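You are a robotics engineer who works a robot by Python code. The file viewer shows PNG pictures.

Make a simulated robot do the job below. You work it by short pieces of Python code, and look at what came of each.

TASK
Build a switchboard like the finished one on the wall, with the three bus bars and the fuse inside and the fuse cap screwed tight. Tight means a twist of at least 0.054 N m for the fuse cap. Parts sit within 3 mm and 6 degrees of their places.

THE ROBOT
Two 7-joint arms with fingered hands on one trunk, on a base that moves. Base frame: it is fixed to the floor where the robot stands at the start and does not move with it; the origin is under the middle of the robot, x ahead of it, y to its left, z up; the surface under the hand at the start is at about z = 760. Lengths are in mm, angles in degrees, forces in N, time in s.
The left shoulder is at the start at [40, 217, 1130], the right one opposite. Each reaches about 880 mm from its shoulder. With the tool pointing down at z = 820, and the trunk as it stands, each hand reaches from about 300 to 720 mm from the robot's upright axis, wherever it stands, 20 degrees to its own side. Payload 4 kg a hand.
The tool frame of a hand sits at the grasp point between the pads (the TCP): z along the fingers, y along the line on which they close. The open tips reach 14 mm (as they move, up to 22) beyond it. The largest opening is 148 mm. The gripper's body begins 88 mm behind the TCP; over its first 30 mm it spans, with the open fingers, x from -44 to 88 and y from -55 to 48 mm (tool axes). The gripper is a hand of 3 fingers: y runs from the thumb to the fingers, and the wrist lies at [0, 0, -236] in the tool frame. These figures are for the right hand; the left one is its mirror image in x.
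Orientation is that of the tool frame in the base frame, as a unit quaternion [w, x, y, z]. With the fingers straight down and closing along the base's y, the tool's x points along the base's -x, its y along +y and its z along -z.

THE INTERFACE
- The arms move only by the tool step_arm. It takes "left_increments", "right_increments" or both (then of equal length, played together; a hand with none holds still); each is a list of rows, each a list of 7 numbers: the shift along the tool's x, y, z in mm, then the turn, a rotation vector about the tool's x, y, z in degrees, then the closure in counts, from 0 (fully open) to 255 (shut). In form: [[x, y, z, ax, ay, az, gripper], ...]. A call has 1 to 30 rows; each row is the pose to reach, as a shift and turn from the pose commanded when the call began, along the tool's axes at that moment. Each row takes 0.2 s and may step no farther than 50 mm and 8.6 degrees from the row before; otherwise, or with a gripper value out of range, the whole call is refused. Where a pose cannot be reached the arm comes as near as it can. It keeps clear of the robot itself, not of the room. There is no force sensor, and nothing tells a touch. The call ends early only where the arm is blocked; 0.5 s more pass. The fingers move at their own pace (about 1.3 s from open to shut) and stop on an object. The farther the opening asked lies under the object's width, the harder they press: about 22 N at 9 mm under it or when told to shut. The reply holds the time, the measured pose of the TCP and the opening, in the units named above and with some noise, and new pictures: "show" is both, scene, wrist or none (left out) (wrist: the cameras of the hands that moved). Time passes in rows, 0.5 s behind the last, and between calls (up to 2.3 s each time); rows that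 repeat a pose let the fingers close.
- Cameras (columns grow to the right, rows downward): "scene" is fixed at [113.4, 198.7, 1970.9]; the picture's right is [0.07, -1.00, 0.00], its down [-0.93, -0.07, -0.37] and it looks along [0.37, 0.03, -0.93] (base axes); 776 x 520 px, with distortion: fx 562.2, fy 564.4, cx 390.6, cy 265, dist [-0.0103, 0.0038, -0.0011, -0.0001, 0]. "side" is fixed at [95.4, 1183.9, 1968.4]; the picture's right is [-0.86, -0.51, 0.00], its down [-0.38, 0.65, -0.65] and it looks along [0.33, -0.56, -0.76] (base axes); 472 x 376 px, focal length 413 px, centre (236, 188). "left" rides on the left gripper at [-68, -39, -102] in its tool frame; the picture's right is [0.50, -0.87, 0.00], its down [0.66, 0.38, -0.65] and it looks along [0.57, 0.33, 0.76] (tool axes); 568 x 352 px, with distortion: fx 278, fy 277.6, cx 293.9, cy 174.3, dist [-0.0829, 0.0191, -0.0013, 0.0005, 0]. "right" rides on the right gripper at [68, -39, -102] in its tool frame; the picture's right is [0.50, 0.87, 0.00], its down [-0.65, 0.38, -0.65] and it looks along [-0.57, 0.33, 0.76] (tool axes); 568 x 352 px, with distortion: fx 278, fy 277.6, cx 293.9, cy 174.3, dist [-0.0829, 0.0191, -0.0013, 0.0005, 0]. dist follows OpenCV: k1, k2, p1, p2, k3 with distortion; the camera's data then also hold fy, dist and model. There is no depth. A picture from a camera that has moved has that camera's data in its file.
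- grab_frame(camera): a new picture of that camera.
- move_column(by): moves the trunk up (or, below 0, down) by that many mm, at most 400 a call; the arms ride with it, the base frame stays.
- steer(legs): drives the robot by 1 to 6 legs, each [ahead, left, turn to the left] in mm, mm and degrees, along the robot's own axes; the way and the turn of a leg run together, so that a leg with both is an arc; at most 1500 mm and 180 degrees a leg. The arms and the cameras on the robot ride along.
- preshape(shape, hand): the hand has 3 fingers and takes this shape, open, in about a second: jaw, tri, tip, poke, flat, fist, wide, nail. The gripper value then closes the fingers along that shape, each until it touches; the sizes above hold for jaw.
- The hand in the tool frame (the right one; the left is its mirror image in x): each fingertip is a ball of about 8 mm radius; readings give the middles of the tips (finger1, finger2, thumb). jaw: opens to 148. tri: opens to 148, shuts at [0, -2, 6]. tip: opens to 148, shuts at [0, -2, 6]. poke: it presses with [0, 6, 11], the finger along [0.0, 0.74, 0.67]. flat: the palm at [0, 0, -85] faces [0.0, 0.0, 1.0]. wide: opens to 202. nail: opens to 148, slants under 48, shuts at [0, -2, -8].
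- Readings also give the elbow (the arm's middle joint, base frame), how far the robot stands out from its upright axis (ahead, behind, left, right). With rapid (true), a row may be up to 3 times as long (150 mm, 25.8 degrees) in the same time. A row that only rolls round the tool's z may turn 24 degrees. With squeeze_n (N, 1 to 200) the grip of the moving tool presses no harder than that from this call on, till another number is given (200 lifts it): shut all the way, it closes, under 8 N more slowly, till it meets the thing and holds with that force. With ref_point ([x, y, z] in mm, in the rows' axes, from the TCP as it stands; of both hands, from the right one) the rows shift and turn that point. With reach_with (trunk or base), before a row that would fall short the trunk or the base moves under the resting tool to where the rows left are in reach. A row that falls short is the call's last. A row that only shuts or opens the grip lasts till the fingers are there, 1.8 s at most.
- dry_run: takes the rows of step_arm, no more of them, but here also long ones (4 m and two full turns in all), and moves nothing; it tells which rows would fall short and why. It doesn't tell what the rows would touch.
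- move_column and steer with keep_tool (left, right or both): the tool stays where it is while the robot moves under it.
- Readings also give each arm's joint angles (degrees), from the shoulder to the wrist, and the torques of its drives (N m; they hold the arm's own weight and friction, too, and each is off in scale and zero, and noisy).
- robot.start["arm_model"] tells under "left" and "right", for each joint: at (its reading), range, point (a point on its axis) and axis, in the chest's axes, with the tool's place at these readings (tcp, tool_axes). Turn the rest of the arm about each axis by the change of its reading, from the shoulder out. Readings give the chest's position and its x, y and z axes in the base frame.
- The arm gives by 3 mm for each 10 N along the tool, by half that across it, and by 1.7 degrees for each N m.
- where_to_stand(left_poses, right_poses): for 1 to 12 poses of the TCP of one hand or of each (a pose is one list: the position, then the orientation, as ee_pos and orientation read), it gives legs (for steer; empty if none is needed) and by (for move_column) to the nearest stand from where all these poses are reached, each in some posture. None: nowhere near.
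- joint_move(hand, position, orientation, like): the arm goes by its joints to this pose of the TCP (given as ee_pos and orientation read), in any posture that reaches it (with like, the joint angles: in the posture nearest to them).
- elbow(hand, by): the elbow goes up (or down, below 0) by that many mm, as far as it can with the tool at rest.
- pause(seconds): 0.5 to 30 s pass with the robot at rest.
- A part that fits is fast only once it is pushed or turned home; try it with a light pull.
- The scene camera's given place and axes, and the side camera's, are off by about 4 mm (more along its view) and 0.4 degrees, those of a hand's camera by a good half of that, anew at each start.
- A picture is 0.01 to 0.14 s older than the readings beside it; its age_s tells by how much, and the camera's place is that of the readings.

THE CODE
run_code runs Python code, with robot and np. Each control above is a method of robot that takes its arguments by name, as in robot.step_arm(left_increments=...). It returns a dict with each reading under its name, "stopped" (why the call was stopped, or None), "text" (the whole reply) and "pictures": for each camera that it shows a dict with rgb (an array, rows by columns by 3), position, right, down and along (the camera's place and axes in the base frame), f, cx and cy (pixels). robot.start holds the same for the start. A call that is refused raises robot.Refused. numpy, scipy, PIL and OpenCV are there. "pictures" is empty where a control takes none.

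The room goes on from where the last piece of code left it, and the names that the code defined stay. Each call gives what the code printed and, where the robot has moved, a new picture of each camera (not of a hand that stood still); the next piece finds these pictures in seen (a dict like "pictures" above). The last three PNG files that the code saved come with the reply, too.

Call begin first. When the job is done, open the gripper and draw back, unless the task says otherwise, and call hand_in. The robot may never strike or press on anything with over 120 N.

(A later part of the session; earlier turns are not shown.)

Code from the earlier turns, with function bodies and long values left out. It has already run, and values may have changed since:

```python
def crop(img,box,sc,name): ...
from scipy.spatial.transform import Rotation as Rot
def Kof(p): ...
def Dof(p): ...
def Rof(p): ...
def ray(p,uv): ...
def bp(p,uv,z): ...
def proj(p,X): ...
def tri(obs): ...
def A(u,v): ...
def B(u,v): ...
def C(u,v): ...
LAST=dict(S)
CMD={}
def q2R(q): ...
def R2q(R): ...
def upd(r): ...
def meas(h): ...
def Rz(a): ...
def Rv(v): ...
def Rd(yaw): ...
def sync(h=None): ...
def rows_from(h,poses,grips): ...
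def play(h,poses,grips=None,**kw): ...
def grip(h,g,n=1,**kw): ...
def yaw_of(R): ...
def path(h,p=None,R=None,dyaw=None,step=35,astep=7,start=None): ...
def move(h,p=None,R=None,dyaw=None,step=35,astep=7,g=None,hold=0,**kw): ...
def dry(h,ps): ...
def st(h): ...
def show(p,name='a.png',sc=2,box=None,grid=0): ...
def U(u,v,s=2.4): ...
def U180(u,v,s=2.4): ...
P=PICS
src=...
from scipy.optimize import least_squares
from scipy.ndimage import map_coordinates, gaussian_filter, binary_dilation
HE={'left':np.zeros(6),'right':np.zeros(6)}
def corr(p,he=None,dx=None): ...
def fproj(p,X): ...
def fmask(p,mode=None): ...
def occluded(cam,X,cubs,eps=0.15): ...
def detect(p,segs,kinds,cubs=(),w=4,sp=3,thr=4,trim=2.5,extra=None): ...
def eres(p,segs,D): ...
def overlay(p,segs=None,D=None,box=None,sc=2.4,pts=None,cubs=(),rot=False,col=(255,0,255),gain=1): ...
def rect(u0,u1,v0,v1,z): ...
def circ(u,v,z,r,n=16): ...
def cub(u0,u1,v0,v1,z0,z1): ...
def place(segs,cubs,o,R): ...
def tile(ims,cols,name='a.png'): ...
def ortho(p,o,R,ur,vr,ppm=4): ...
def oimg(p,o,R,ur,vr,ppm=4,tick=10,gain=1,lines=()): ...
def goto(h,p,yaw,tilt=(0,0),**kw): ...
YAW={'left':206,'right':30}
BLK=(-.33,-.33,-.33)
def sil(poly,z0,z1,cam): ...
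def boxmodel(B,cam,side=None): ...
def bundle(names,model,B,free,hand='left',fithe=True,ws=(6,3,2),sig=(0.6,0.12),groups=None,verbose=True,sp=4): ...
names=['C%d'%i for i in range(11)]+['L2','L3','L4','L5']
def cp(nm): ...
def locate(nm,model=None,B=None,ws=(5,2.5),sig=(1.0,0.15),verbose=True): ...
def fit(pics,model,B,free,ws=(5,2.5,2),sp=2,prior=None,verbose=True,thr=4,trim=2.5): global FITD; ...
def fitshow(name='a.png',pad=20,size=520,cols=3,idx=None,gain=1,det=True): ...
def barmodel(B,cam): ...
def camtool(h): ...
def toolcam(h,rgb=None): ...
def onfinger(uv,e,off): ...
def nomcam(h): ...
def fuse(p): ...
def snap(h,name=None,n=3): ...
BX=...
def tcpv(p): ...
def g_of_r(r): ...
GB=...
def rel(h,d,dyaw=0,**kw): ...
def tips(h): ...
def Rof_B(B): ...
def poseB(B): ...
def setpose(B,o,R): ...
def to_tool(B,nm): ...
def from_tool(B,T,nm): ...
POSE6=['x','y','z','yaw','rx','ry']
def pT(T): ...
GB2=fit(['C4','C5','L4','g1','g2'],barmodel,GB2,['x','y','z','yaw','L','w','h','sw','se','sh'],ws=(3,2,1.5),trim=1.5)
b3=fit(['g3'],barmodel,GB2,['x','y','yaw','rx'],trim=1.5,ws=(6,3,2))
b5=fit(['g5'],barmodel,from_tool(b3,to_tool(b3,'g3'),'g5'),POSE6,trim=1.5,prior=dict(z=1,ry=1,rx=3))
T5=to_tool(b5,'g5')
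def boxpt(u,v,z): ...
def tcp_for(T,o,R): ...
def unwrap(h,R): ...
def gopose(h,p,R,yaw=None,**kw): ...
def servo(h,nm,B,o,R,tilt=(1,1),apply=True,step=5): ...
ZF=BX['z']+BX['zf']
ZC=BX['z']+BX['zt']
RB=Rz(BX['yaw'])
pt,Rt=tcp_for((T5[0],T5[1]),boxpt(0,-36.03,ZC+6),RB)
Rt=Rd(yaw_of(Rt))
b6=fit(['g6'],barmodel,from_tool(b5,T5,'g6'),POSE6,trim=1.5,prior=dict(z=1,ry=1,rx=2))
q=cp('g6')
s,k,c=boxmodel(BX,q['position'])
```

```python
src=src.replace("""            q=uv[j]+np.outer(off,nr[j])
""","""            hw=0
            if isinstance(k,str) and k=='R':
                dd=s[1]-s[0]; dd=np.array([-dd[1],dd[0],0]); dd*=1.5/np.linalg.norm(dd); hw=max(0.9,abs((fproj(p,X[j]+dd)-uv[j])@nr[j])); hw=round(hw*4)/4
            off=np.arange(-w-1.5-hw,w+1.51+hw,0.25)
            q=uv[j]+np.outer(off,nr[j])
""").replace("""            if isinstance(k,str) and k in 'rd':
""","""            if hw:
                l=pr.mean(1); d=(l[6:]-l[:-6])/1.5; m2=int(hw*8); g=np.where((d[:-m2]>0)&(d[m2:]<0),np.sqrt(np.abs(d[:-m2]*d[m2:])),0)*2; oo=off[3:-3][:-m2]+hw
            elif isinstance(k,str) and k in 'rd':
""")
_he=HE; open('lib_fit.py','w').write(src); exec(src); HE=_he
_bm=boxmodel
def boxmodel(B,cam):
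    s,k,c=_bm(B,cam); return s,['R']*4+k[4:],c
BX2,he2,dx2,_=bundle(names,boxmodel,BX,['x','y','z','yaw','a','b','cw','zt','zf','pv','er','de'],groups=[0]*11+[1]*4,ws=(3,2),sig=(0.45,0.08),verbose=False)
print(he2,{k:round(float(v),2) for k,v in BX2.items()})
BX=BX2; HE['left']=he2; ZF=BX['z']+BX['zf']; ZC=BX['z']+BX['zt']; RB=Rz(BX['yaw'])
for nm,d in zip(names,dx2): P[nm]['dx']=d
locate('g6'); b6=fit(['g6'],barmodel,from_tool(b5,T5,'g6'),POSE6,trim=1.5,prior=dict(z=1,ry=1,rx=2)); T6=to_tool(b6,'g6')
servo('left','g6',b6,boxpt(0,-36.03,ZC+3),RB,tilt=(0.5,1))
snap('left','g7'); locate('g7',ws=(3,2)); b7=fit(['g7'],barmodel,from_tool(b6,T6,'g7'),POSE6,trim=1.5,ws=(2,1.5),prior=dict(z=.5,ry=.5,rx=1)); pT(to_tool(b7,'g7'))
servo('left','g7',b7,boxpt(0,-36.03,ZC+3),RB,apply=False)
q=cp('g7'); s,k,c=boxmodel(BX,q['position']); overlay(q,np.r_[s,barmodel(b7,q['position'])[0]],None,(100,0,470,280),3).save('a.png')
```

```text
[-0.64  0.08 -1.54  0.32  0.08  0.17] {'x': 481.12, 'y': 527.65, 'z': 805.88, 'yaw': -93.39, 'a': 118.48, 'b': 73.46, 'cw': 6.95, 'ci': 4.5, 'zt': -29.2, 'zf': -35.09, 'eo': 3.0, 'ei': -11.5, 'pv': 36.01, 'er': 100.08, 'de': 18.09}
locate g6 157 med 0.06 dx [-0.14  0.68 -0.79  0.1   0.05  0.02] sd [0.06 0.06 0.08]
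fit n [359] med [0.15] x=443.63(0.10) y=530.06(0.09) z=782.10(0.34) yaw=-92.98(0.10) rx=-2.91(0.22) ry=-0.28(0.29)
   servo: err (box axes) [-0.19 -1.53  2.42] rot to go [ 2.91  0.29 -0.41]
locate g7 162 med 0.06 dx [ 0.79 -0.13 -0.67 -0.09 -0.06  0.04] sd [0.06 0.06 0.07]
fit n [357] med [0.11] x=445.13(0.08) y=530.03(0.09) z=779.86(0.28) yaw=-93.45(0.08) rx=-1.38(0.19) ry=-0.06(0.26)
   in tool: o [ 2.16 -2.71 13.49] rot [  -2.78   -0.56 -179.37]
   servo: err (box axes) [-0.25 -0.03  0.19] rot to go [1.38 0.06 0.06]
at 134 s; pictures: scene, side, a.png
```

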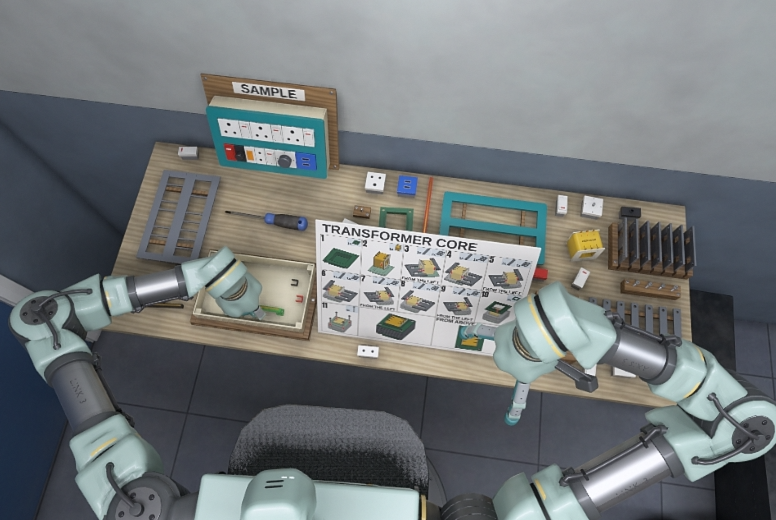

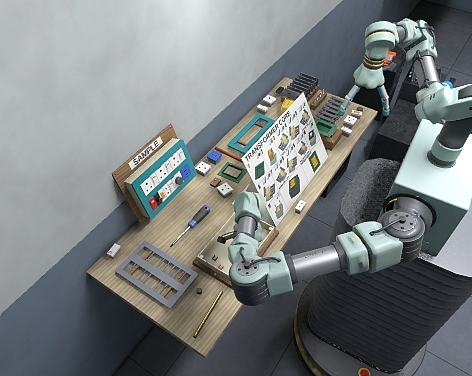

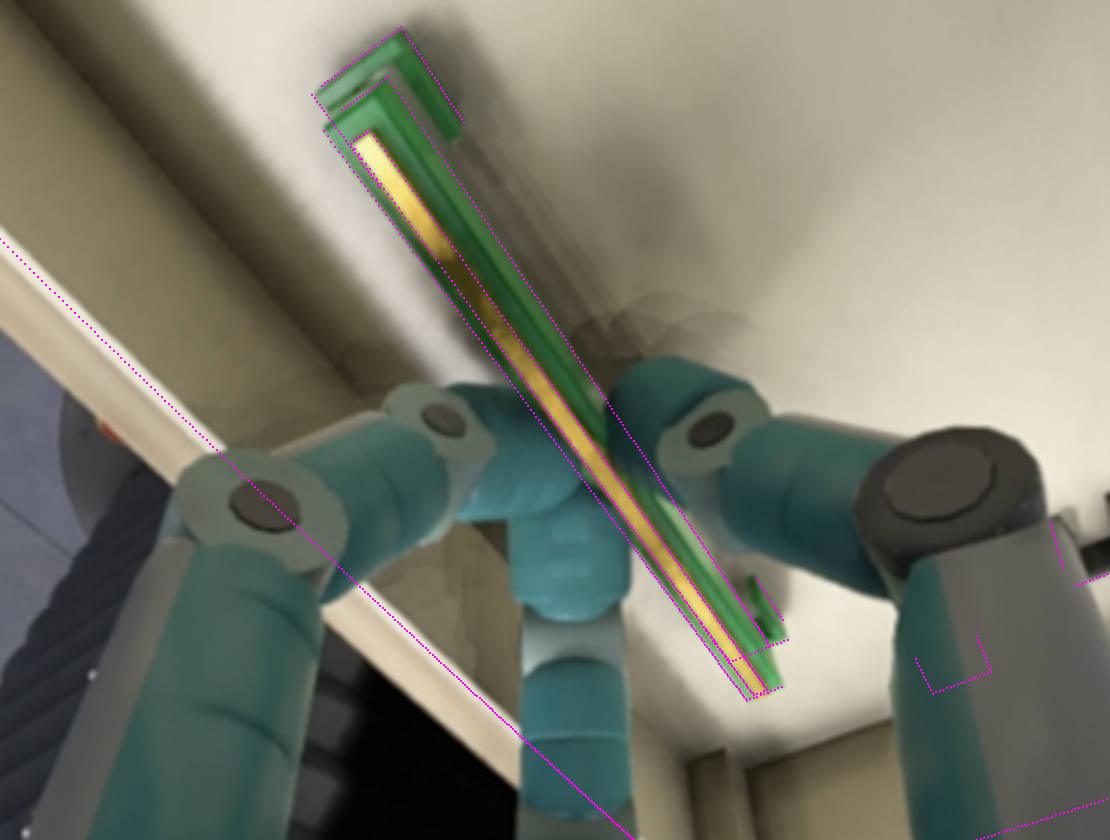

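```python
def probe(h,nm,model=None,B=None,T=None,free=POSE6,prior=dict(z=.7,ry=.5,rx=1),loc=None):
    snap(h,nm); (loc or (lambda n: locate(n,ws=(3,2),verbose=False)))(nm); c,R=tcpv(nm); d=c-CMD[h][0]
    print(nm,'tcp(box)',np.r_[((c-boxpt(0,0,0))@RB)],'vis-cmd',d@RB,'tq',LAST[h+'_joint torques'][:4],'w',LAST[h+'_grip_width'])
    if model:
        b=fit([nm],model,from_tool(B,T,nm),free,trim=1.5,ws=(3,1.5),prior=prior,verbose=False); T2=to_tool(b,nm)
        print('     thing(box)',(poseB(b)[0]-boxpt(0,0,0))@RB,'yaw %.2f rx %.2f ry %.2f'%(b['yaw']-BX['yaw'],b['rx'],b['ry']),'in tool',T2[0]); return b,T2
b,T=probe('left','g8',barmodel,b7,to_tool(b7,'g7'))
for i,dz in enumerate([3.5,2.5,2,2]):
    rel('left',[0,0,-dz],step=1.5); b,T=probe('left','g9%d'%i,barmodel,b,T)
tile([show('g9%d'%i,None,2,(160,0,430,260)) for i in (1,2,3)],3)
```

```text
g8 tcp(box) [ -2.41 -39.06 793.33] vis-cmd [-0.62 -0.83 -1.31] tq [13.97, 1.69, 6.47, 1.18] w 7.6
     thing(box) [ -0.34 -36.02 779.96] yaw -0.03 rx -1.39 ry -0.07 in tool [ 2.15 -2.73 13.43]
g90 tcp(box) [ -2.54 -38.48 789.49] vis-cmd [-0.74 -0.25 -1.65] tq [13.29, 1.12, 6.55, 1.23] w 7.6
     thing(box) [ -0.79 -35.35 776.68] yaw -0.13 rx -1.54 ry 0.39 in tool [ 1.82 -2.83 12.87]
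g91 tcp(box) [ -2.56 -38.88 786.44] vis-cmd [-0.77 -0.65 -2.2 ] tq [13.97, 1.19, 6.86, 1.07] w 7.5
     thing(box) [ -0.92 -35.78 773.75] yaw 0.06 rx -1.72 ry 0.62 in tool [ 1.71 -2.8  12.75]
g92 tcp(box) [ -2.32 -38.98 785.09] vis-cmd [-0.52 -0.75 -1.54] tq [13.44, 0.8, 6.6, 1.0] w 7.5
     thing(box) [ -0.26 -35.94 772.26] yaw 0.05 rx -1.74 ry 0.61 in tool [ 2.12 -2.74 12.89]
g93 tcp(box) [ -2.37 -39.27 783.57] vis-cmd [-0.57 -1.04 -1.07] tq [13.15, 2.62, 6.1, 1.01] w 7.5
     thing(box) [ -0.17 -36.05 771.11] yaw -0.07 rx 0.23 ry -0.03 in tool [ 2.25 -2.92 12.53]
at 140 s; pictures: scene, left, side, a.png
```

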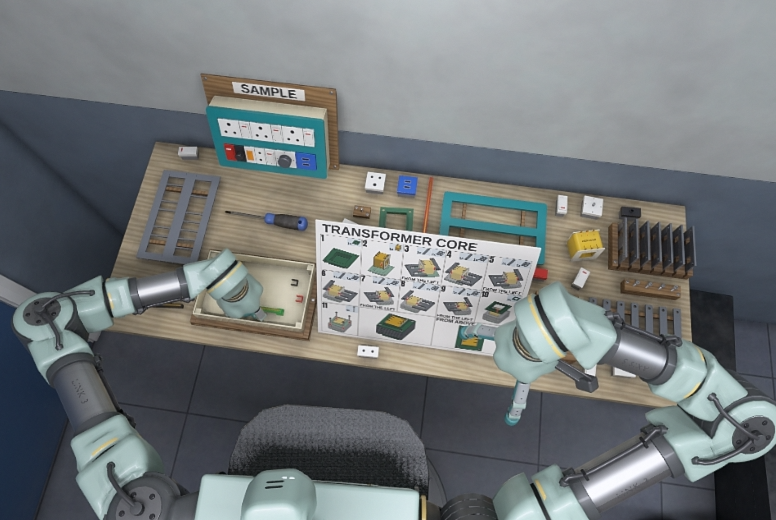

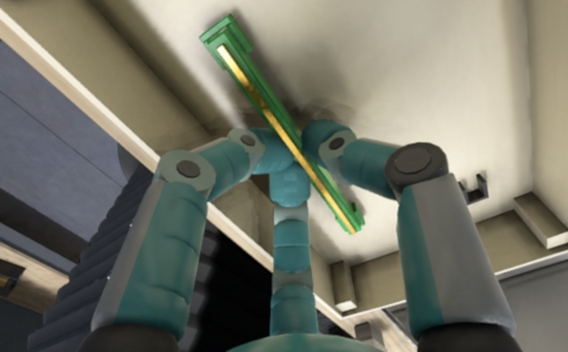

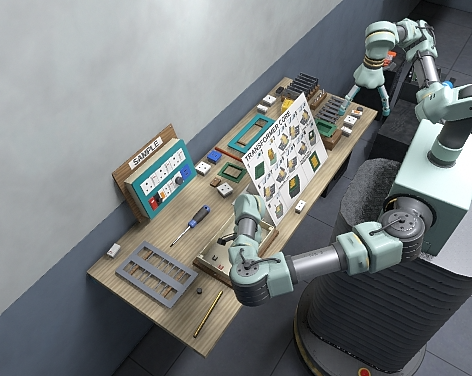

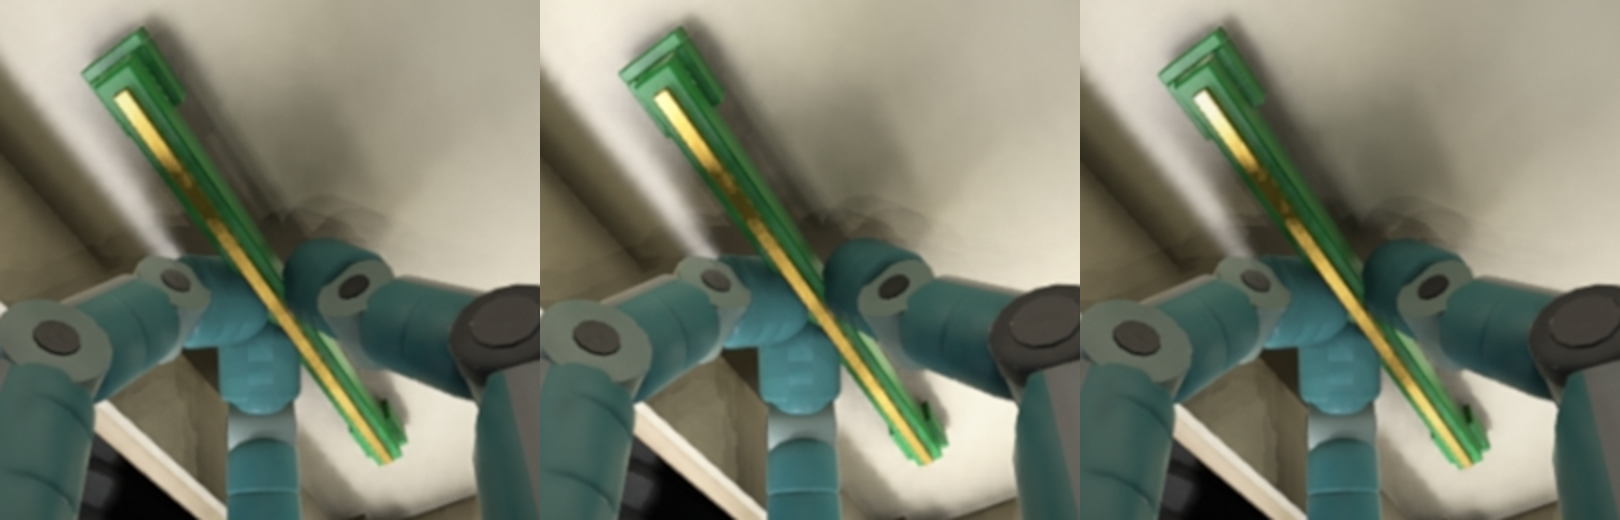

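```python
for i,dz in enumerate([-1.5,-1.5,4.5,2]):
    rel('left',[0,0,dz],step=1.5); b,T=probe('left','g10%d'%i,barmodel,b,T)
tile([show('g10%d'%i,None,2,(160,0,430,260)) for i in (1,2,3)],3)
```

```text
g100 tcp(box) [ -2.4  -39.35 783.38] vis-cmd [-0.61 -1.12  0.24] tq [11.98, 2.41, 5.53, 0.15] w 7.6
     thing(box) [ -0.1  -36.12 770.91] yaw 0.04 rx 1.53 ry -0.31 in tool [ 2.35 -2.9  12.54]
g101 tcp(box) [ -2.41 -39.28 783.24] vis-cmd [-0.61 -1.05  1.6 ] tq [11.24, 2.4, 4.58, 0.13] w 7.7
     thing(box) [ -0.09 -36.17 770.75] yaw 0.07 rx 1.51 ry -0.42 in tool [ 2.37 -2.76 12.57]
g102 tcp(box) [ -2.29 -39.32 783.75] vis-cmd [-0.5  -1.09 -2.39] tq [13.56, 0.94, 6.79, 1.31] w 7.8
     thing(box) [ -0.13 -36.08 770.96] yaw 0.05 rx 1.54 ry -0.32 in tool [ 2.23 -2.92 12.85]
g103 tcp(box) [ -2.34 -39.36 783.81] vis-cmd [-0.54 -1.13 -4.33] tq [14.32, 1.38, 6.72, 1.54] w 7.8
     thing(box) [ -0.12 -36.06 770.85] yaw 0.08 rx 1.55 ry -0.39 in tool [ 2.28 -2.82 13.07]
at 144 s; pictures: scene, side, a.png
```

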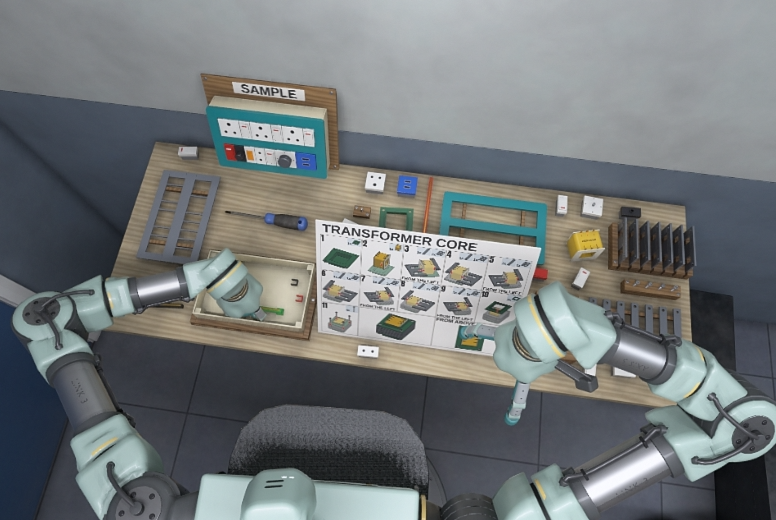

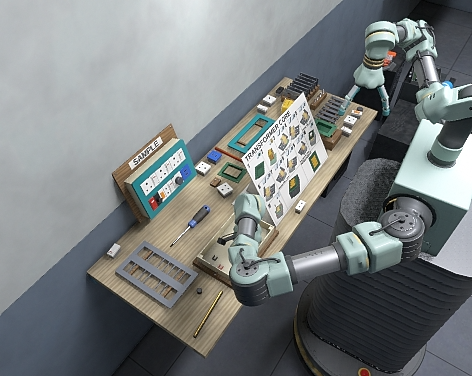

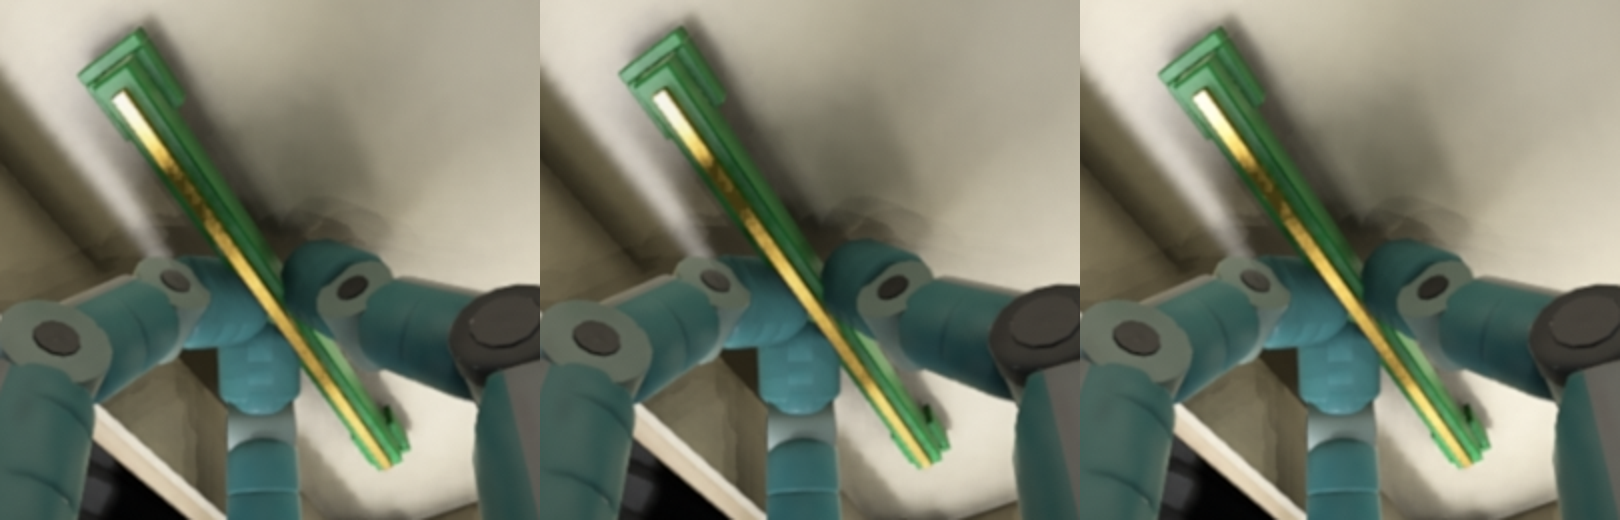

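```python
rel('left',[0,0,-2.7],step=2); grip('left',g_of_r(21),2); tips('left'); rel('left',[0,0,25],step=8); snap('left','g11'); locate('g11'); rel('left',[0,0,50],step=20)
GB=GB2
b=fit(['g11'],barmodel,b,['x','y','z','yaw'],trim=1.5,ws=(2,1.5)); print((poseB(b)[0]-boxpt(0,0,0))@RB)
goto('left',[447,775,850],92,g=g_of_r(24)); snap('left','k0'); goto('left',[447,775,812],92,step=15); st('left'); snap('left','k1')
KB=dict(GB,x=448,y=774,yaw=-88.1,L=162.4,col=BLK,scol=(.7,.5,-.2))
KB=fit(['k0','k1','G1','G2'],barmodel,KB,['x','y','z','yaw','L'],trim=1.5,ws=(8,4,2))
fitshow(cols=2,size=500)
```

```text
w 27.3 tips [[-18.7, 10.1, 6.2], [17.3, 11.0, 5.4], [0.0, -21.3, 5.8]] r [21.25 20.5  21.3 ] tcp-cmd [-0.86  0.7  -1.24]
locate g11 289 med 0.06 dx [ 0.28  0.17 -0.36 -0.08 -0.04  0.  ] sd [0.05 0.07 0.05]
fit n [387] med [0.12] x=445.22(0.07) y=530.00(0.09) z=770.88(0.26) yaw=-93.39(0.03)
[ -0.22 -35.98 770.88]
left p [447.4 775.7 810.7] yaw 92.1 tilt [ 0. -0.] err [ 0.4  0.7 -1.3] [0.   0.   0.11] w 33.4 
   q [80.2, 70.0, -97.2, 92.0, -119.9, 87.7, -1.0] elbow [185.4, 849.0, 1129.0] chest [3.8, 297.2, 1156.6] base [-2.3, 297.0, 0.1]
fit n [128, 155, 76, 127] med [0.71, 0.84, 0.25, 0.1] x=444.70(0.28) y=729.08(7.86) z=767.36(0.09) yaw=-87.68(0.04) L=170.56(15.72)
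at 154 s; pictures: scene, left, side, a.png
```

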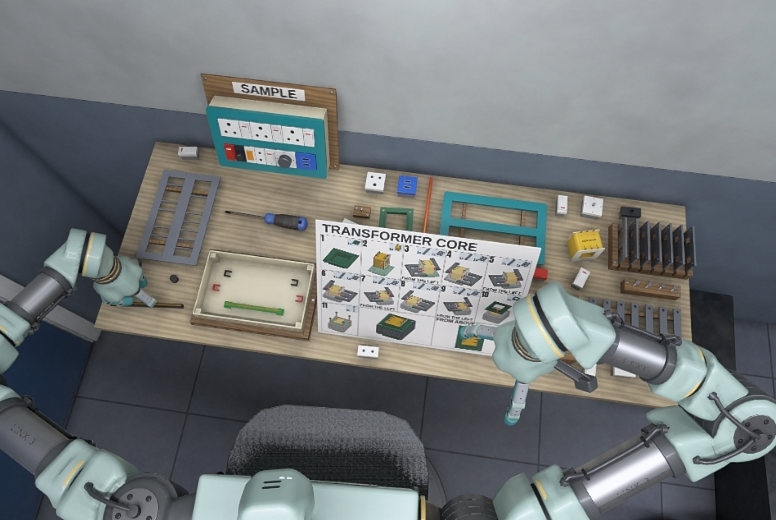

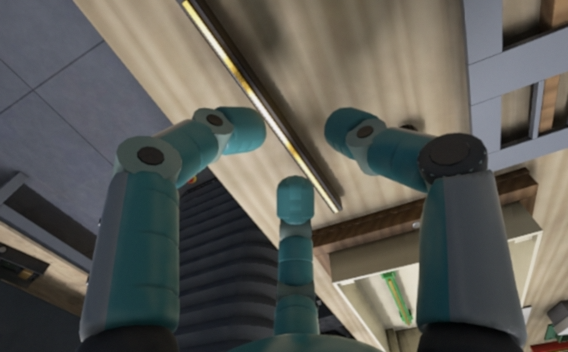

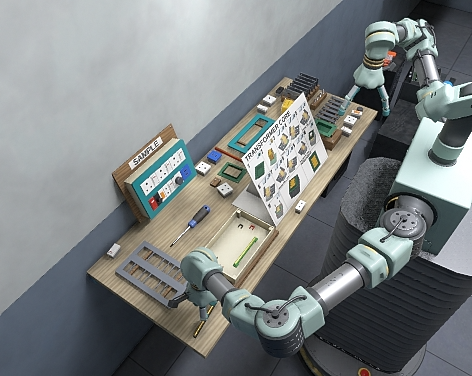

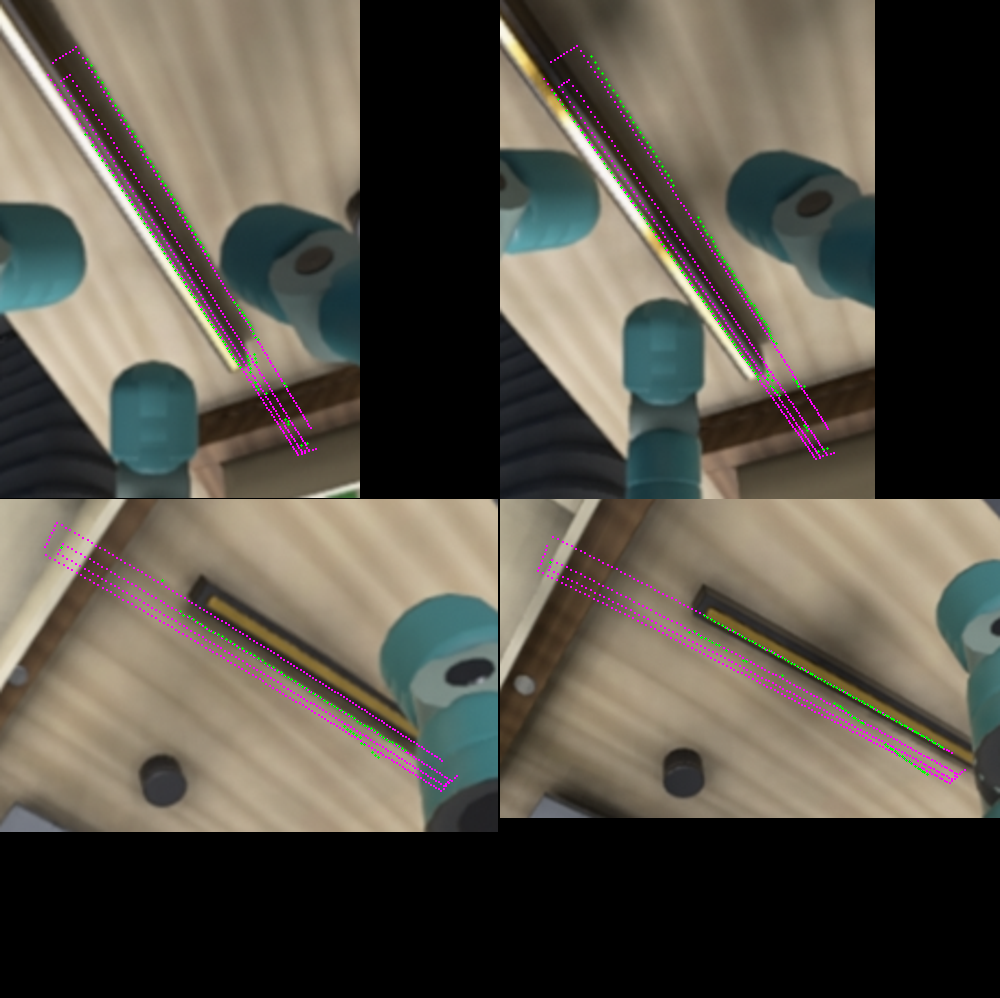

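```python
e1=bp(cp('k1'),(333,211),776); e1b=bp(cp('G2'),U180(582,669),776); e2=bp(cp('L1'),U(1158,87,2.2),776); e3=bp(cp('k1'),(184,5),776); print(e1,e1b,e2,e3)
d=(e3-e1)/np.linalg.norm(e3-e1); c=(e1+e1b)/2+d*78.3
KB=dict(GB,x=c[0],y=c[1],yaw=np.degrees(np.arctan2(-d[1],-d[0])),L=162.4,col=BLK,scol=(.7,.5,-.2))
KB=fit(['k0','k1','G1','G2'],barmodel,KB,['x','y','z','yaw'],trim=1.5,ws=(3,2),prior=dict(y=2,z=.5))
fitshow(cols=4,size=400)
```

```text
[437.97 697.72 776.  ] [438.76 694.71 776.  ] [432.13 850.76 776.  ] [432.55 851.33 776.  ]
fit n [383, 477, 193, 301] med [0.23, 0.18, 0.53, 0.35] x=435.69(0.02) y=773.24(0.12) z=760.39(0.05) yaw=-87.65(0.02)
at 154 s; pictures: a.png
```

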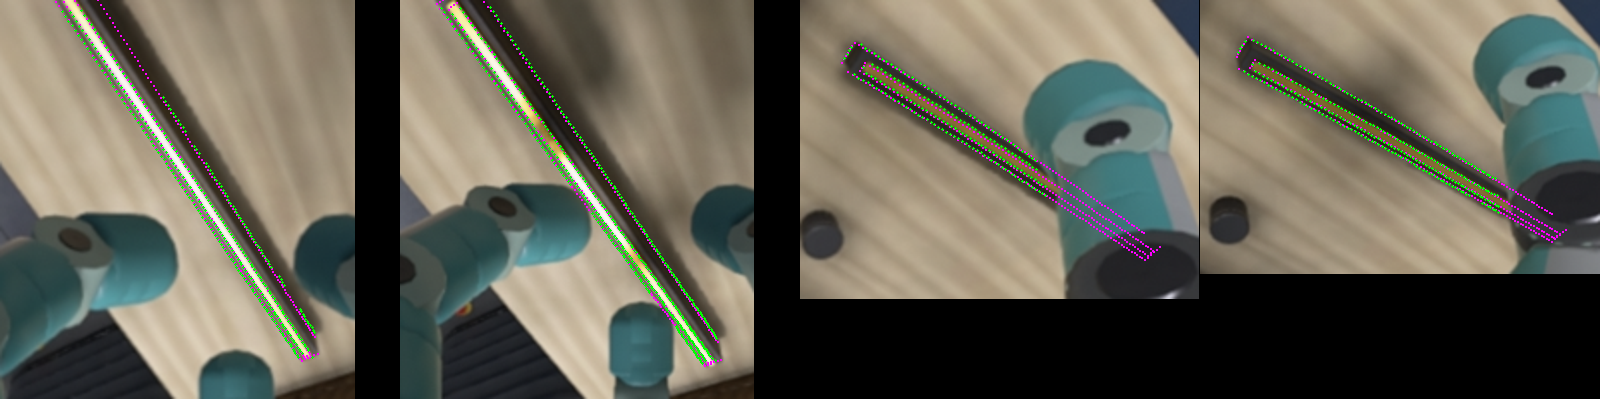

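```python
for n in ('G1','G2','L1','k0','k1','g1','g2'): locate(n)
KB=fit(['k0','k1','G1','G2'],barmodel,KB,['x','y','z','yaw'],trim=1.5,ws=(3,2),prior=dict(y=2))
GB=fit(['C4','C5','L4','g1','g2'],barmodel,GB,['x','y','z','yaw'],ws=(3,2,1.5),trim=1.5)
Rg=Rd(KB['yaw']+180); tg=np.array([KB['x'],KB['y'],0])+Rg[:,1]*3.3
gopose('left',[tg[0],tg[1],792],Rg,step=10); snap('left','k2'); locate('k2'); print(tcpv('k2')[0],tg)
k2=fit(['k2'],barmodel,KB,['x','y','yaw'],trim=1.5,ws=(3,2),prior=dict(y=2)); pT(to_tool(k2,'k2'))
k2=fit(['k2'],barmodel,KB,['x','y','yaw','z'],trim=1.5,ws=(3,2),prior=dict(y=2)); pT(to_tool(k2,'k2'))
fitshow(size=600)
```

```text
locate G1 171 med 0.05 dx [ 0.62  0.28  0.55 -0.04 -0.04  0.  ] sd [0.26 0.11 0.3 ]
locate G2 137 med 0.07 dx [ 0.53  0.22 -0.24  0.02 -0.05  0.05] sd [0.15 0.04 0.33]
locate L1 193 med 0.06 dx [0.34 0.41 0.22 0.05 0.01 0.08] sd [0.36 0.55 0.27]
locate k0 80 med 0.15 dx [-0.92 -0.37  1.02  0.06  0.    0.06] sd [0.3  0.27 0.3 ]
locate k1 66 med 0.12 dx [-1.04 -0.54  0.46  0.07  0.09  0.05] sd [0.32 0.28 0.37]
locate g1 209 med 0.10 dx [0.28 0.03 0.35 0.09 0.08 0.03] sd [0.25 0.44 0.37]
locate g2 148 med 0.06 dx [-0.16  0.03  0.28  0.13  0.1   0.04] sd [0.32 0.47 0.35]
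fit n [385, 482, 191, 302] med [0.36, 0.15, 0.41, 0.23] x=435.49(0.01) y=772.62(0.11) z=763.32(0.04) yaw=-87.54(0.02)
fit n [215, 238, 215, 376, 442] med [0.17, 0.09, 0.17, 0.12, 0.17] x=600.12(0.01) y=477.50(0.06) z=762.86(0.03) yaw=-93.43(0.02)
locate k2 50 med 0.08 dx [-0.24 -0.07 -0.43  0.06 -0.04  0.01] sd [0.38 0.48 0.42]
[430.62 773.13 790.86] [432.19 772.48   0.  ]
fit n [491] med [0.14] x=435.72(0.03) y=773.59(0.51) yaw=-87.64(0.02)
   in tool: o [-0.12 -5.16 27.53] rot [  0.11  -0.23 179.86]
fit n [501] med [0.15] x=436.62(0.11) y=777.84(0.78) yaw=-87.62(0.02) z=766.98(0.44)
   in tool: o [-4.34 -6.24 23.89] rot [  0.11  -0.23 179.88]
at 155 s; pictures: scene, left, side, a.png
```

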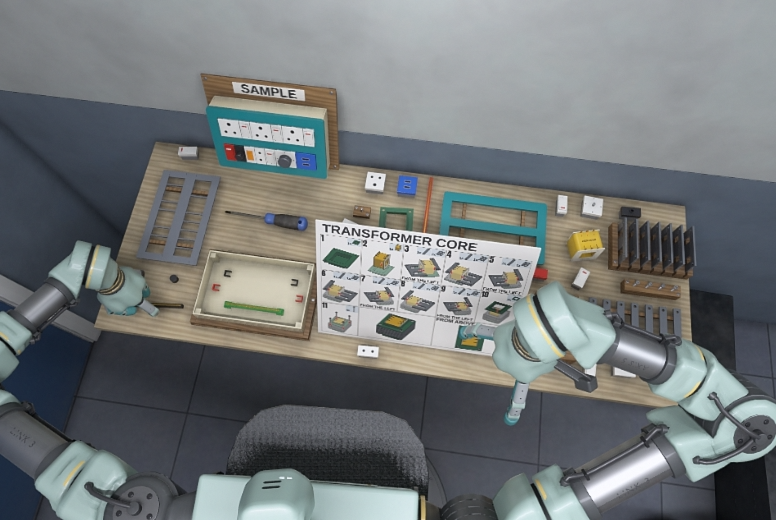

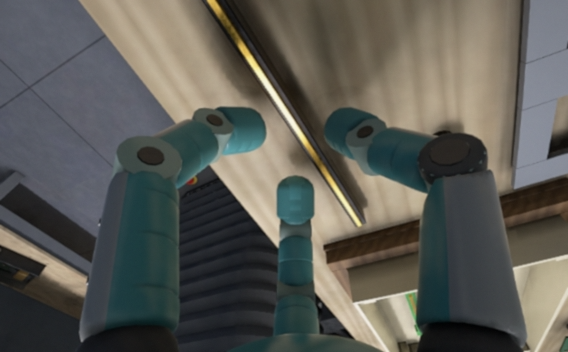

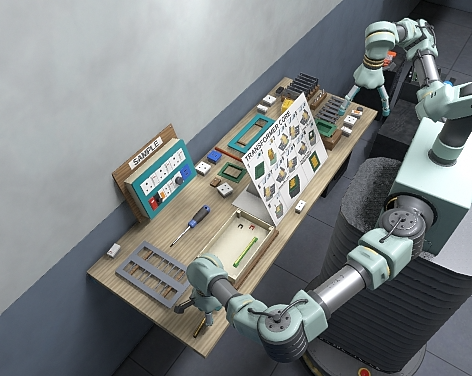

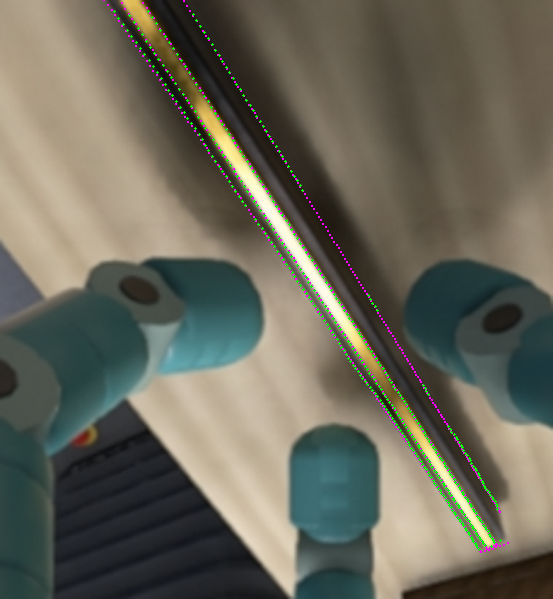

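```python
def trel(h,d,**kw): return move(h,CMD[h][0]+CMD[h][1]@np.array(d,float),**kw)
trel('left',[-14,-1.9,0],step=7); rel('left',[0,0,-14],step=5); snap('left','k3'); locate('k3')
k3=fit(['k3'],barmodel,KB,['x','y','yaw'],trim=1.5,ws=(3,2),prior=dict(y=2)); T=to_tool(k3,'k3'); pT(T)
grip('left',255,2,squeeze_n=6); tips('left'); grip('left',255,3,squeeze_n=20); tips('left')
rel('left',[0,0,24],step=6); snap('left','k4')
k4=fit(['k4'],barmodel,from_tool(k3,T,'k4'),POSE6,trim=1.5,ws=(5,3,2),prior=dict(z=1,ry=1,rx=3)); T=to_tool(k4,'k4'); pT(T)
fitshow(size=700)
```

```text
locate k3 34 med 0.03 dx [-0.58  0.15 -0.3   0.02  0.04 -0.03] sd [0.44 0.64 0.43]
fit n [503] med [0.19] x=436.01(0.01) y=774.03(0.07) yaw=-87.71(0.02)
   in tool: o [13.88 -3.31 13.92] rot [  0.15  -0.17 179.84]
  w 10.0 tips [[-7.7, 4.4, 3.9], [5.2, 5.3, 6.7], [-0.5, -14.8, 5.9]] r [ 8.87  7.42 14.81] tcp-cmd [-1.19  1.95  0.  ]
  w 9.9 tips [[-7.5, 4.6, 3.0], [4.0, 5.1, 5.1], [0.4, -14.3, 5.3]] r [ 8.8   6.48 14.31] tcp-cmd [-1.19  1.85  0.  ]
fit n [465] med [0.16] x=434.55(0.13) y=774.90(0.08) z=785.09(0.49) yaw=-88.14(0.09) rx=-9.66(0.18) ry=-3.11(0.39)
   in tool: o [12.69 -1.36 17.12] rot [ -9.55  -3.28 179.62]
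at 163 s; pictures: scene, left, side, a.png
```

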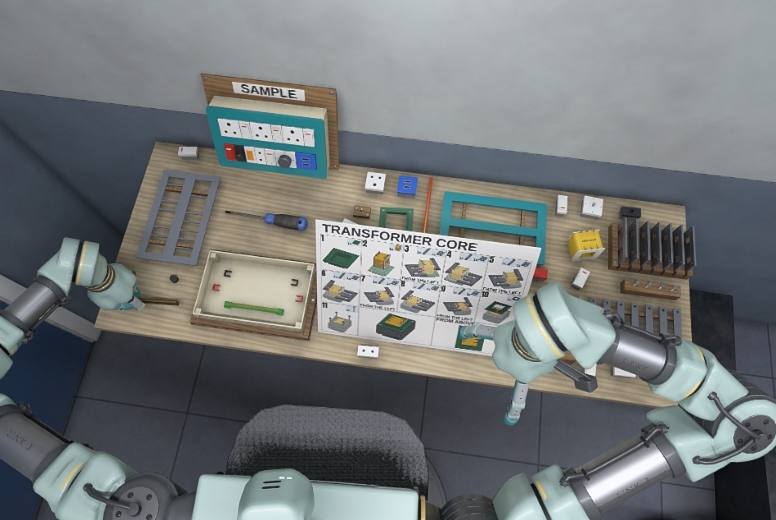

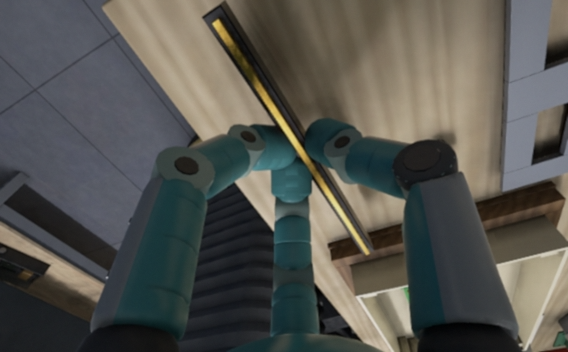

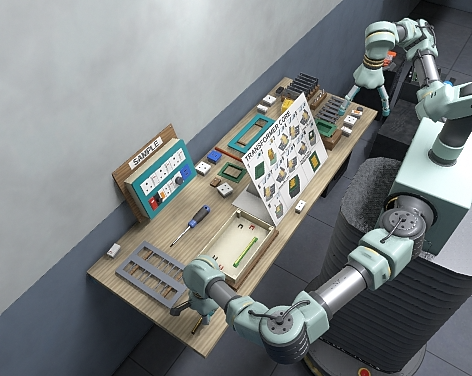

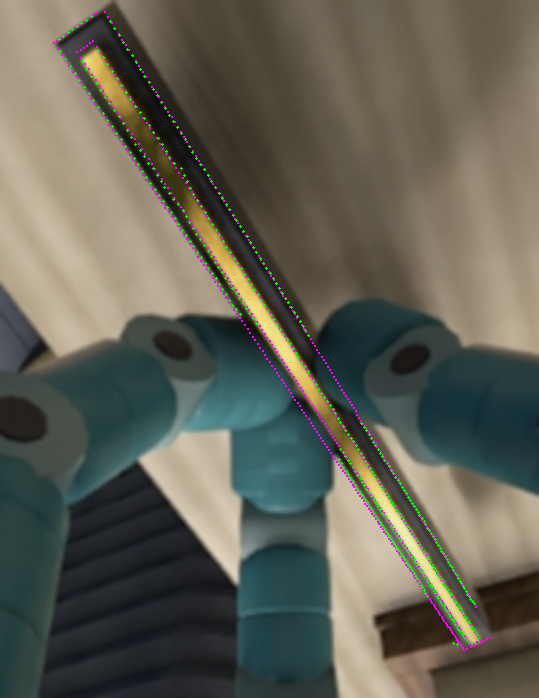

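```python
def barmodel2(B,cam):
    o,R=poseB(B); c=(cam-o)@R; L=B['L']/2; w=B['w']/2; poly=[(-L,-w),(L,-w),(L,w),(-L,w)]
    s1=sil(poly,0,B['h'],c); segs=list(s1); kinds=[B['col']]*4
    for s in s1:
        if s[0,2]==0: segs.append(s+[0,0,B['h']]); kinds.append('e')
    segs+=rect(-L+B['se'],L-B['se'],-B['sw']/2,B['sw']/2,B['h']+B['sh']); kinds+=[B['scol']]*4
    segs,cubs=place(segs,[],o,R); return segs,kinds,cubs
# shape from the seated green bar (level by construction)
gs=setpose(GB,boxpt(-0.15,-36.0,ZF),RB)
gs=fit(['g11','g103'],barmodel2,gs,['x','y','L','w','h','sh','se','sw'],trim=1.5,ws=(2,1.5),thr=2.5)
gs=fit(['C4','C5','L4','g1','g2'],barmodel2,dict(gs,**{k:GB[k] for k in POSE6}),['x','y','z','yaw','L','w','h','sh','se','sw'],trim=1.5,ws=(2,1.5),thr=2.5)
KB.update({k:gs[k] for k in ('w','h','sh','se','sw')}); KB['L']=gs['L']+36.2
best=None
for rx in (-5,0,5,10):
    b0=from_tool(dict(k3,**{k:KB[k] for k in ('w','h','sh','se','sw','L')}),to_tool(k3,'k3'),'k4'); b0['rx']=rx; b0['x']+=rx*np.pi/180*12
    b=fit(['k4'],barmodel2,b0,POSE6,trim=1.5,ws=(3,2,1.5),prior=dict(z=1,ry=1,rx=5),thr=2.5); pT(to_tool(b,'k4'))
q=cp('k4'); tile([overlay(q,barmodel2(b,q['position'])[0],None,(190,0,270,80),7,gain=2),overlay(q,None,None,(190,0,270,80),7,gain=2),overlay(q,barmodel2(b,q['position'])[0],None,(310,185,390,265),7,gain=2)],3)
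```

```text
fit n [502, 459] med [0.2, 0.15] x=444.70(0.04) y=528.77(0.12) L=128.53(0.24) w=8.31(0.04) h=9.87(0.13) sh=2.93(0.08) se=2.57(0.11) sw=2.81(0.03)
fit n [282, 305, 277, 480, 562] med [0.2, 0.18, 0.29, 0.17, 0.18] x=600.07(0.01) y=477.46(0.09) z=763.32(0.08) yaw=-93.45(0.02) L=127.42(0.18) w=7.93(0.03) h=10.27(0.10) sh=2.16(0.06) se=2.62(0.31) sw=2.85(0.03)
Traceback (most recent call last):
  File "code33", line 17, in <module>
    b=fit(['k4'],barmodel2,b0,POSE6,trim=1.5,ws=(3,2,1.5),prior=dict(z=1,ry=1,rx=5),thr=2.5); pT(to_tool(b,'k4'))
  File "code15", line 31, in fit
    so=least_squares(res,[B[k] for k in free],diff_step=1e-6,x_scale=1.0); B.update(zip(free,[float(v) for v in so.x]))
  File "code15", line 29, in res
    e=np.concatenate([eres(q,model(B2,q['position'])[0],D) for q,D in zip(qs,Ds)])/0.5
                      ~~~~^^^^^^^^^^^^^^^^^^^^^^^^^^^^^^^^
IndexError: index 9 is out of bounds for axis 0 with size 9
at 163 s; pictures: none, as the robot has not moved
```

```python
src=src.replace("        if min((s-p['position'])@al)<10: continue\n        Xc=","        if k is None or min((s-p['position'])@al)<10: continue\n        Xc=")
_he=HE; open('lib_fit.py','w').write(src); exec(src); HE=_he
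def prism(poly,z0,z1,c,col,top='e'):
    s1=sil(poly,z0,z1,c); segs=list(s1); kinds=[col]*len(s1)
    for s in s1:
        t=s.copy(); t[:,2]=z1; segs.append(t); kinds.append(top if s[0,2]==z0 else None)
    return segs,kinds
def barmodel2(B,cam):
    o,R=poseB(B); c=(cam-o)@R; L=B['L']/2; w=B['w']/2
    segs,kinds=prism([(-L,-w),(L,-w),(L,w),(-L,w)],0,B['h'],c,B['col'])
    segs+=rect(-L+B['se'],L-B['se'],-B['sw']/2,B['sw']/2,B['h']+B['sh']); kinds+=[B['scol']]*4
    segs,cubs=place(segs,[],o,R); return segs,kinds,cubs
SH=dict(w=8,h=10.1,sh=2.5,se=2.6,sw=2.85); KB.update(SH,L=163.8); k3.update(SH,L=163.8)
for rx in (-5,0,5,10):
    b0=from_tool(k3,to_tool(k3,'k3'),'k4'); b0['rx']=rx; b0['x']+=rx*np.pi/180*12
    b=fit(['k4'],barmodel2,b0,POSE6,trim=1.5,ws=(3,2,1.5),prior=dict(z=1,ry=1,rx=5),thr=2.5); pT(to_tool(b,'k4'))
q=cp('k4'); tile([overlay(q,barmodel2(b,q['position'])[0],None,(190,0,270,80),7,gain=2),overlay(q,None,None,(190,0,270,80),7,gain=2),overlay(q,barmodel2(b,q['position'])[0],None,(310,185,390,265),7,gain=2)],3)
```

```text
fit n [434] med [0.58] x=436.53(0.15) y=774.45(0.08) z=789.57(0.55) yaw=-87.34(0.12) rx=-5.50(0.27) ry=-2.31(0.45)
   in tool: o [13.21 -3.31 12.64] rot [  -5.39   -2.49 -179.73]
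fit n [420] med [0.57] x=436.43(0.16) y=773.47(0.17) z=789.08(0.60) yaw=-87.35(0.12) rx=-5.29(0.27) ry=-2.26(0.48)
   in tool: o [14.19 -3.17 13.13] rot [  -5.18   -2.44 -179.75]
fit n [576] med [0.18] x=437.75(0.12) y=774.07(0.09) z=790.20(0.44) yaw=-88.91(0.11) rx=-2.66(0.19) ry=0.13(0.38)
   in tool: o [13.64 -4.5  12.  ] rot [ -2.54  -0.05 178.59]
fit n [583] med [0.2] x=437.98(0.09) y=773.95(0.07) z=791.03(0.32) yaw=-88.73(0.07) rx=-2.83(0.18) ry=-0.52(0.26)
   in tool: o [13.76 -4.73 11.17] rot [ -2.71  -0.7  178.78]
at 163 s; pictures: a.png
```

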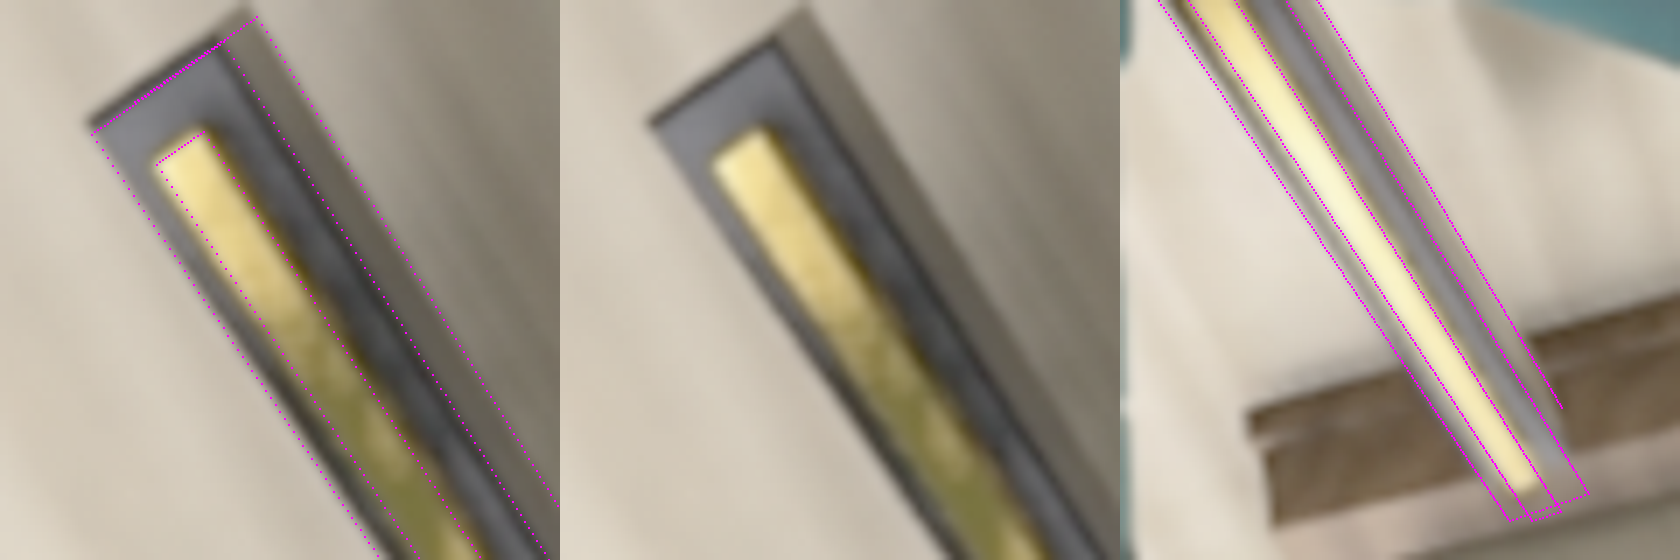

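```python
def stripends(q,B,w=8):
    o,R=poseB(B); out=[]
    for s in (-1,1):
        Xl=np.array([s*(B['L']/2-B['se']),0,B['h']+B['sh']]); uv=fproj(q,o+R@Xl); d=fproj(q,o+R@(Xl+[s*.1,0,0]))-uv; d/=np.linalg.norm(d)
        if not(3<uv[0]<564 and 3<uv[1]<348) or q['_m'][int(uv[1]),int(uv[0])]: continue
        t=np.arange(-w,w+.01,.25); z=uv+np.outer(t,d); pr=np.array([map_coordinates(q['_f'][...,c],z[:,::-1].T,order=1,mode='nearest') for c in range(3)]).T@np.array(B.get('ecol',(.6,.5,-.4)))
        g=pr[:-6]-pr[6:]; a=np.argmax(g*np.exp(-.5*(t[3:-3]/w)**2)); lo=max(a-4,0); ww=np.clip(g[lo:a+5]-.5*g[a],0,None)
        out.append((Xl,uv+d*(t[3:-3][lo:a+5]*ww).sum()/ww.sum(),d))
    return out
def fitp(pics,model,B,free,ws=(3,2,1.5),sp=2,prior=None,verbose=True,thr=2.5,trim=1.5,ptf=None,pw=0.15):
    qs=[cp(n) for n in pics]; B=dict(B); B.setdefault('rx',0); B.setdefault('ry',0); B0=dict(B); prior=prior or {}
    for w in ws:
        Ds=[];Ps=[]
        for q in qs:
            s,k,c=model(B,q['position']); Ds.append(detect(q,s,k,c,w=w,sp=sp,thr=thr,trim=trim)); Ps.append(ptf(q,B) if ptf else [])
        def pres(B2):
            o,R=poseB(B2); r=[]
            for q,ps in zip(qs,Ps):
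                for Xl,uv,d in ps:
                    e=fproj(q,o+R@Xl)-uv; r+=list(e) if d is None else [e@d]
            return np.array(r)
        def res(x):
            B2=dict(B); B2.update(zip(free,x))
            e=np.concatenate([eres(q,model(B2,q['position'])[0],D) for q,D in zip(qs,Ds)])/0.5
            return np.r_[np.sign(e)*np.sqrt(np.log1p(e**2)),pres(B2)/pw,[(B2[k]-B0[k])/prior.get(k,20) for k in free]]
        so=least_squares(lambda d:res(d+[B[k] for k in free]),np.zeros(len(free)),diff_step=None,x_scale=1.0,jac='3-point',max_nfev=25); B.update(zip(free,[float(v+B[k]) for v,k in zip(so.x,free)]))
    sd_=np.sqrt(np.diag(np.linalg.inv(so.jac.T@so.jac))); B['_sd']=dict(zip(free,sd_))
    es=[eres(q,model(B,q['position'])[0],D) for q,D in zip(qs,Ds)]; B['_med']=float(np.median(np.abs(np.concatenate(es)))); B['_n']=sum(len(e) for e in es); B['_good']=int(sum((np.abs(e)<.6).sum() for e in es))
    if verbose: print('fit n',[len(e) for e in es],'med',[round(float(np.median(np.abs(e))),2) if len(e) else None for e in es],' '.join('%s=%.2f(%.2f)'%(k,B[k],s) for k,s in zip(free,sd_)),'pts',pres(B) if ptf else '')
    global FITD; FITD=(qs,Ds,model,B)
    return B
def barfit(nm,B,free=POSE6,**kw):
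    kw.setdefault('prior',dict(z=1,ry=1,rx=3)); return fitp([nm] if isinstance(nm,str) else nm,barmodel2,B,free,ptf=stripends,**kw)
g=barfit('g11',dict(gs,**SH,**{k:v for k,v in setpose(gs,boxpt(0,-36,ZF),RB).items() if k in POSE6},L=127.5,ecol=(1,0,0)),POSE6); print((poseB(g)[0]-boxpt(0,0,0))@RB)
k4=barfit('k4',b); T=to_tool(k4,'k4'); pT(T)
q=cp('k4'); tile([overlay(q,barmodel2(k4,q['position'])[0],None,(190,0,270,80),7,gain=2),overlay(q,barmodel2(k4,q['position'])[0],None,(310,185,390,265),7,gain=2)],2)
```

```text
fit n [504] med [0.19] x=444.98(0.08) y=529.57(0.08) z=771.50(0.31) yaw=-93.72(0.07) rx=0.14(0.21) ry=0.73(0.26) pts [-0.12  0.09]
[  0.22 -36.18 771.5 ]
fit n [590] med [0.21] x=437.81(0.06) y=774.77(0.06) z=790.59(0.24) yaw=-89.33(0.05) rx=-2.88(0.17) ry=1.66(0.16) pts [0.19 0.05]
   in tool: o [12.94 -4.59 11.61] rot [ -2.76   1.48 178.14]
at 163 s; pictures: a.png
```

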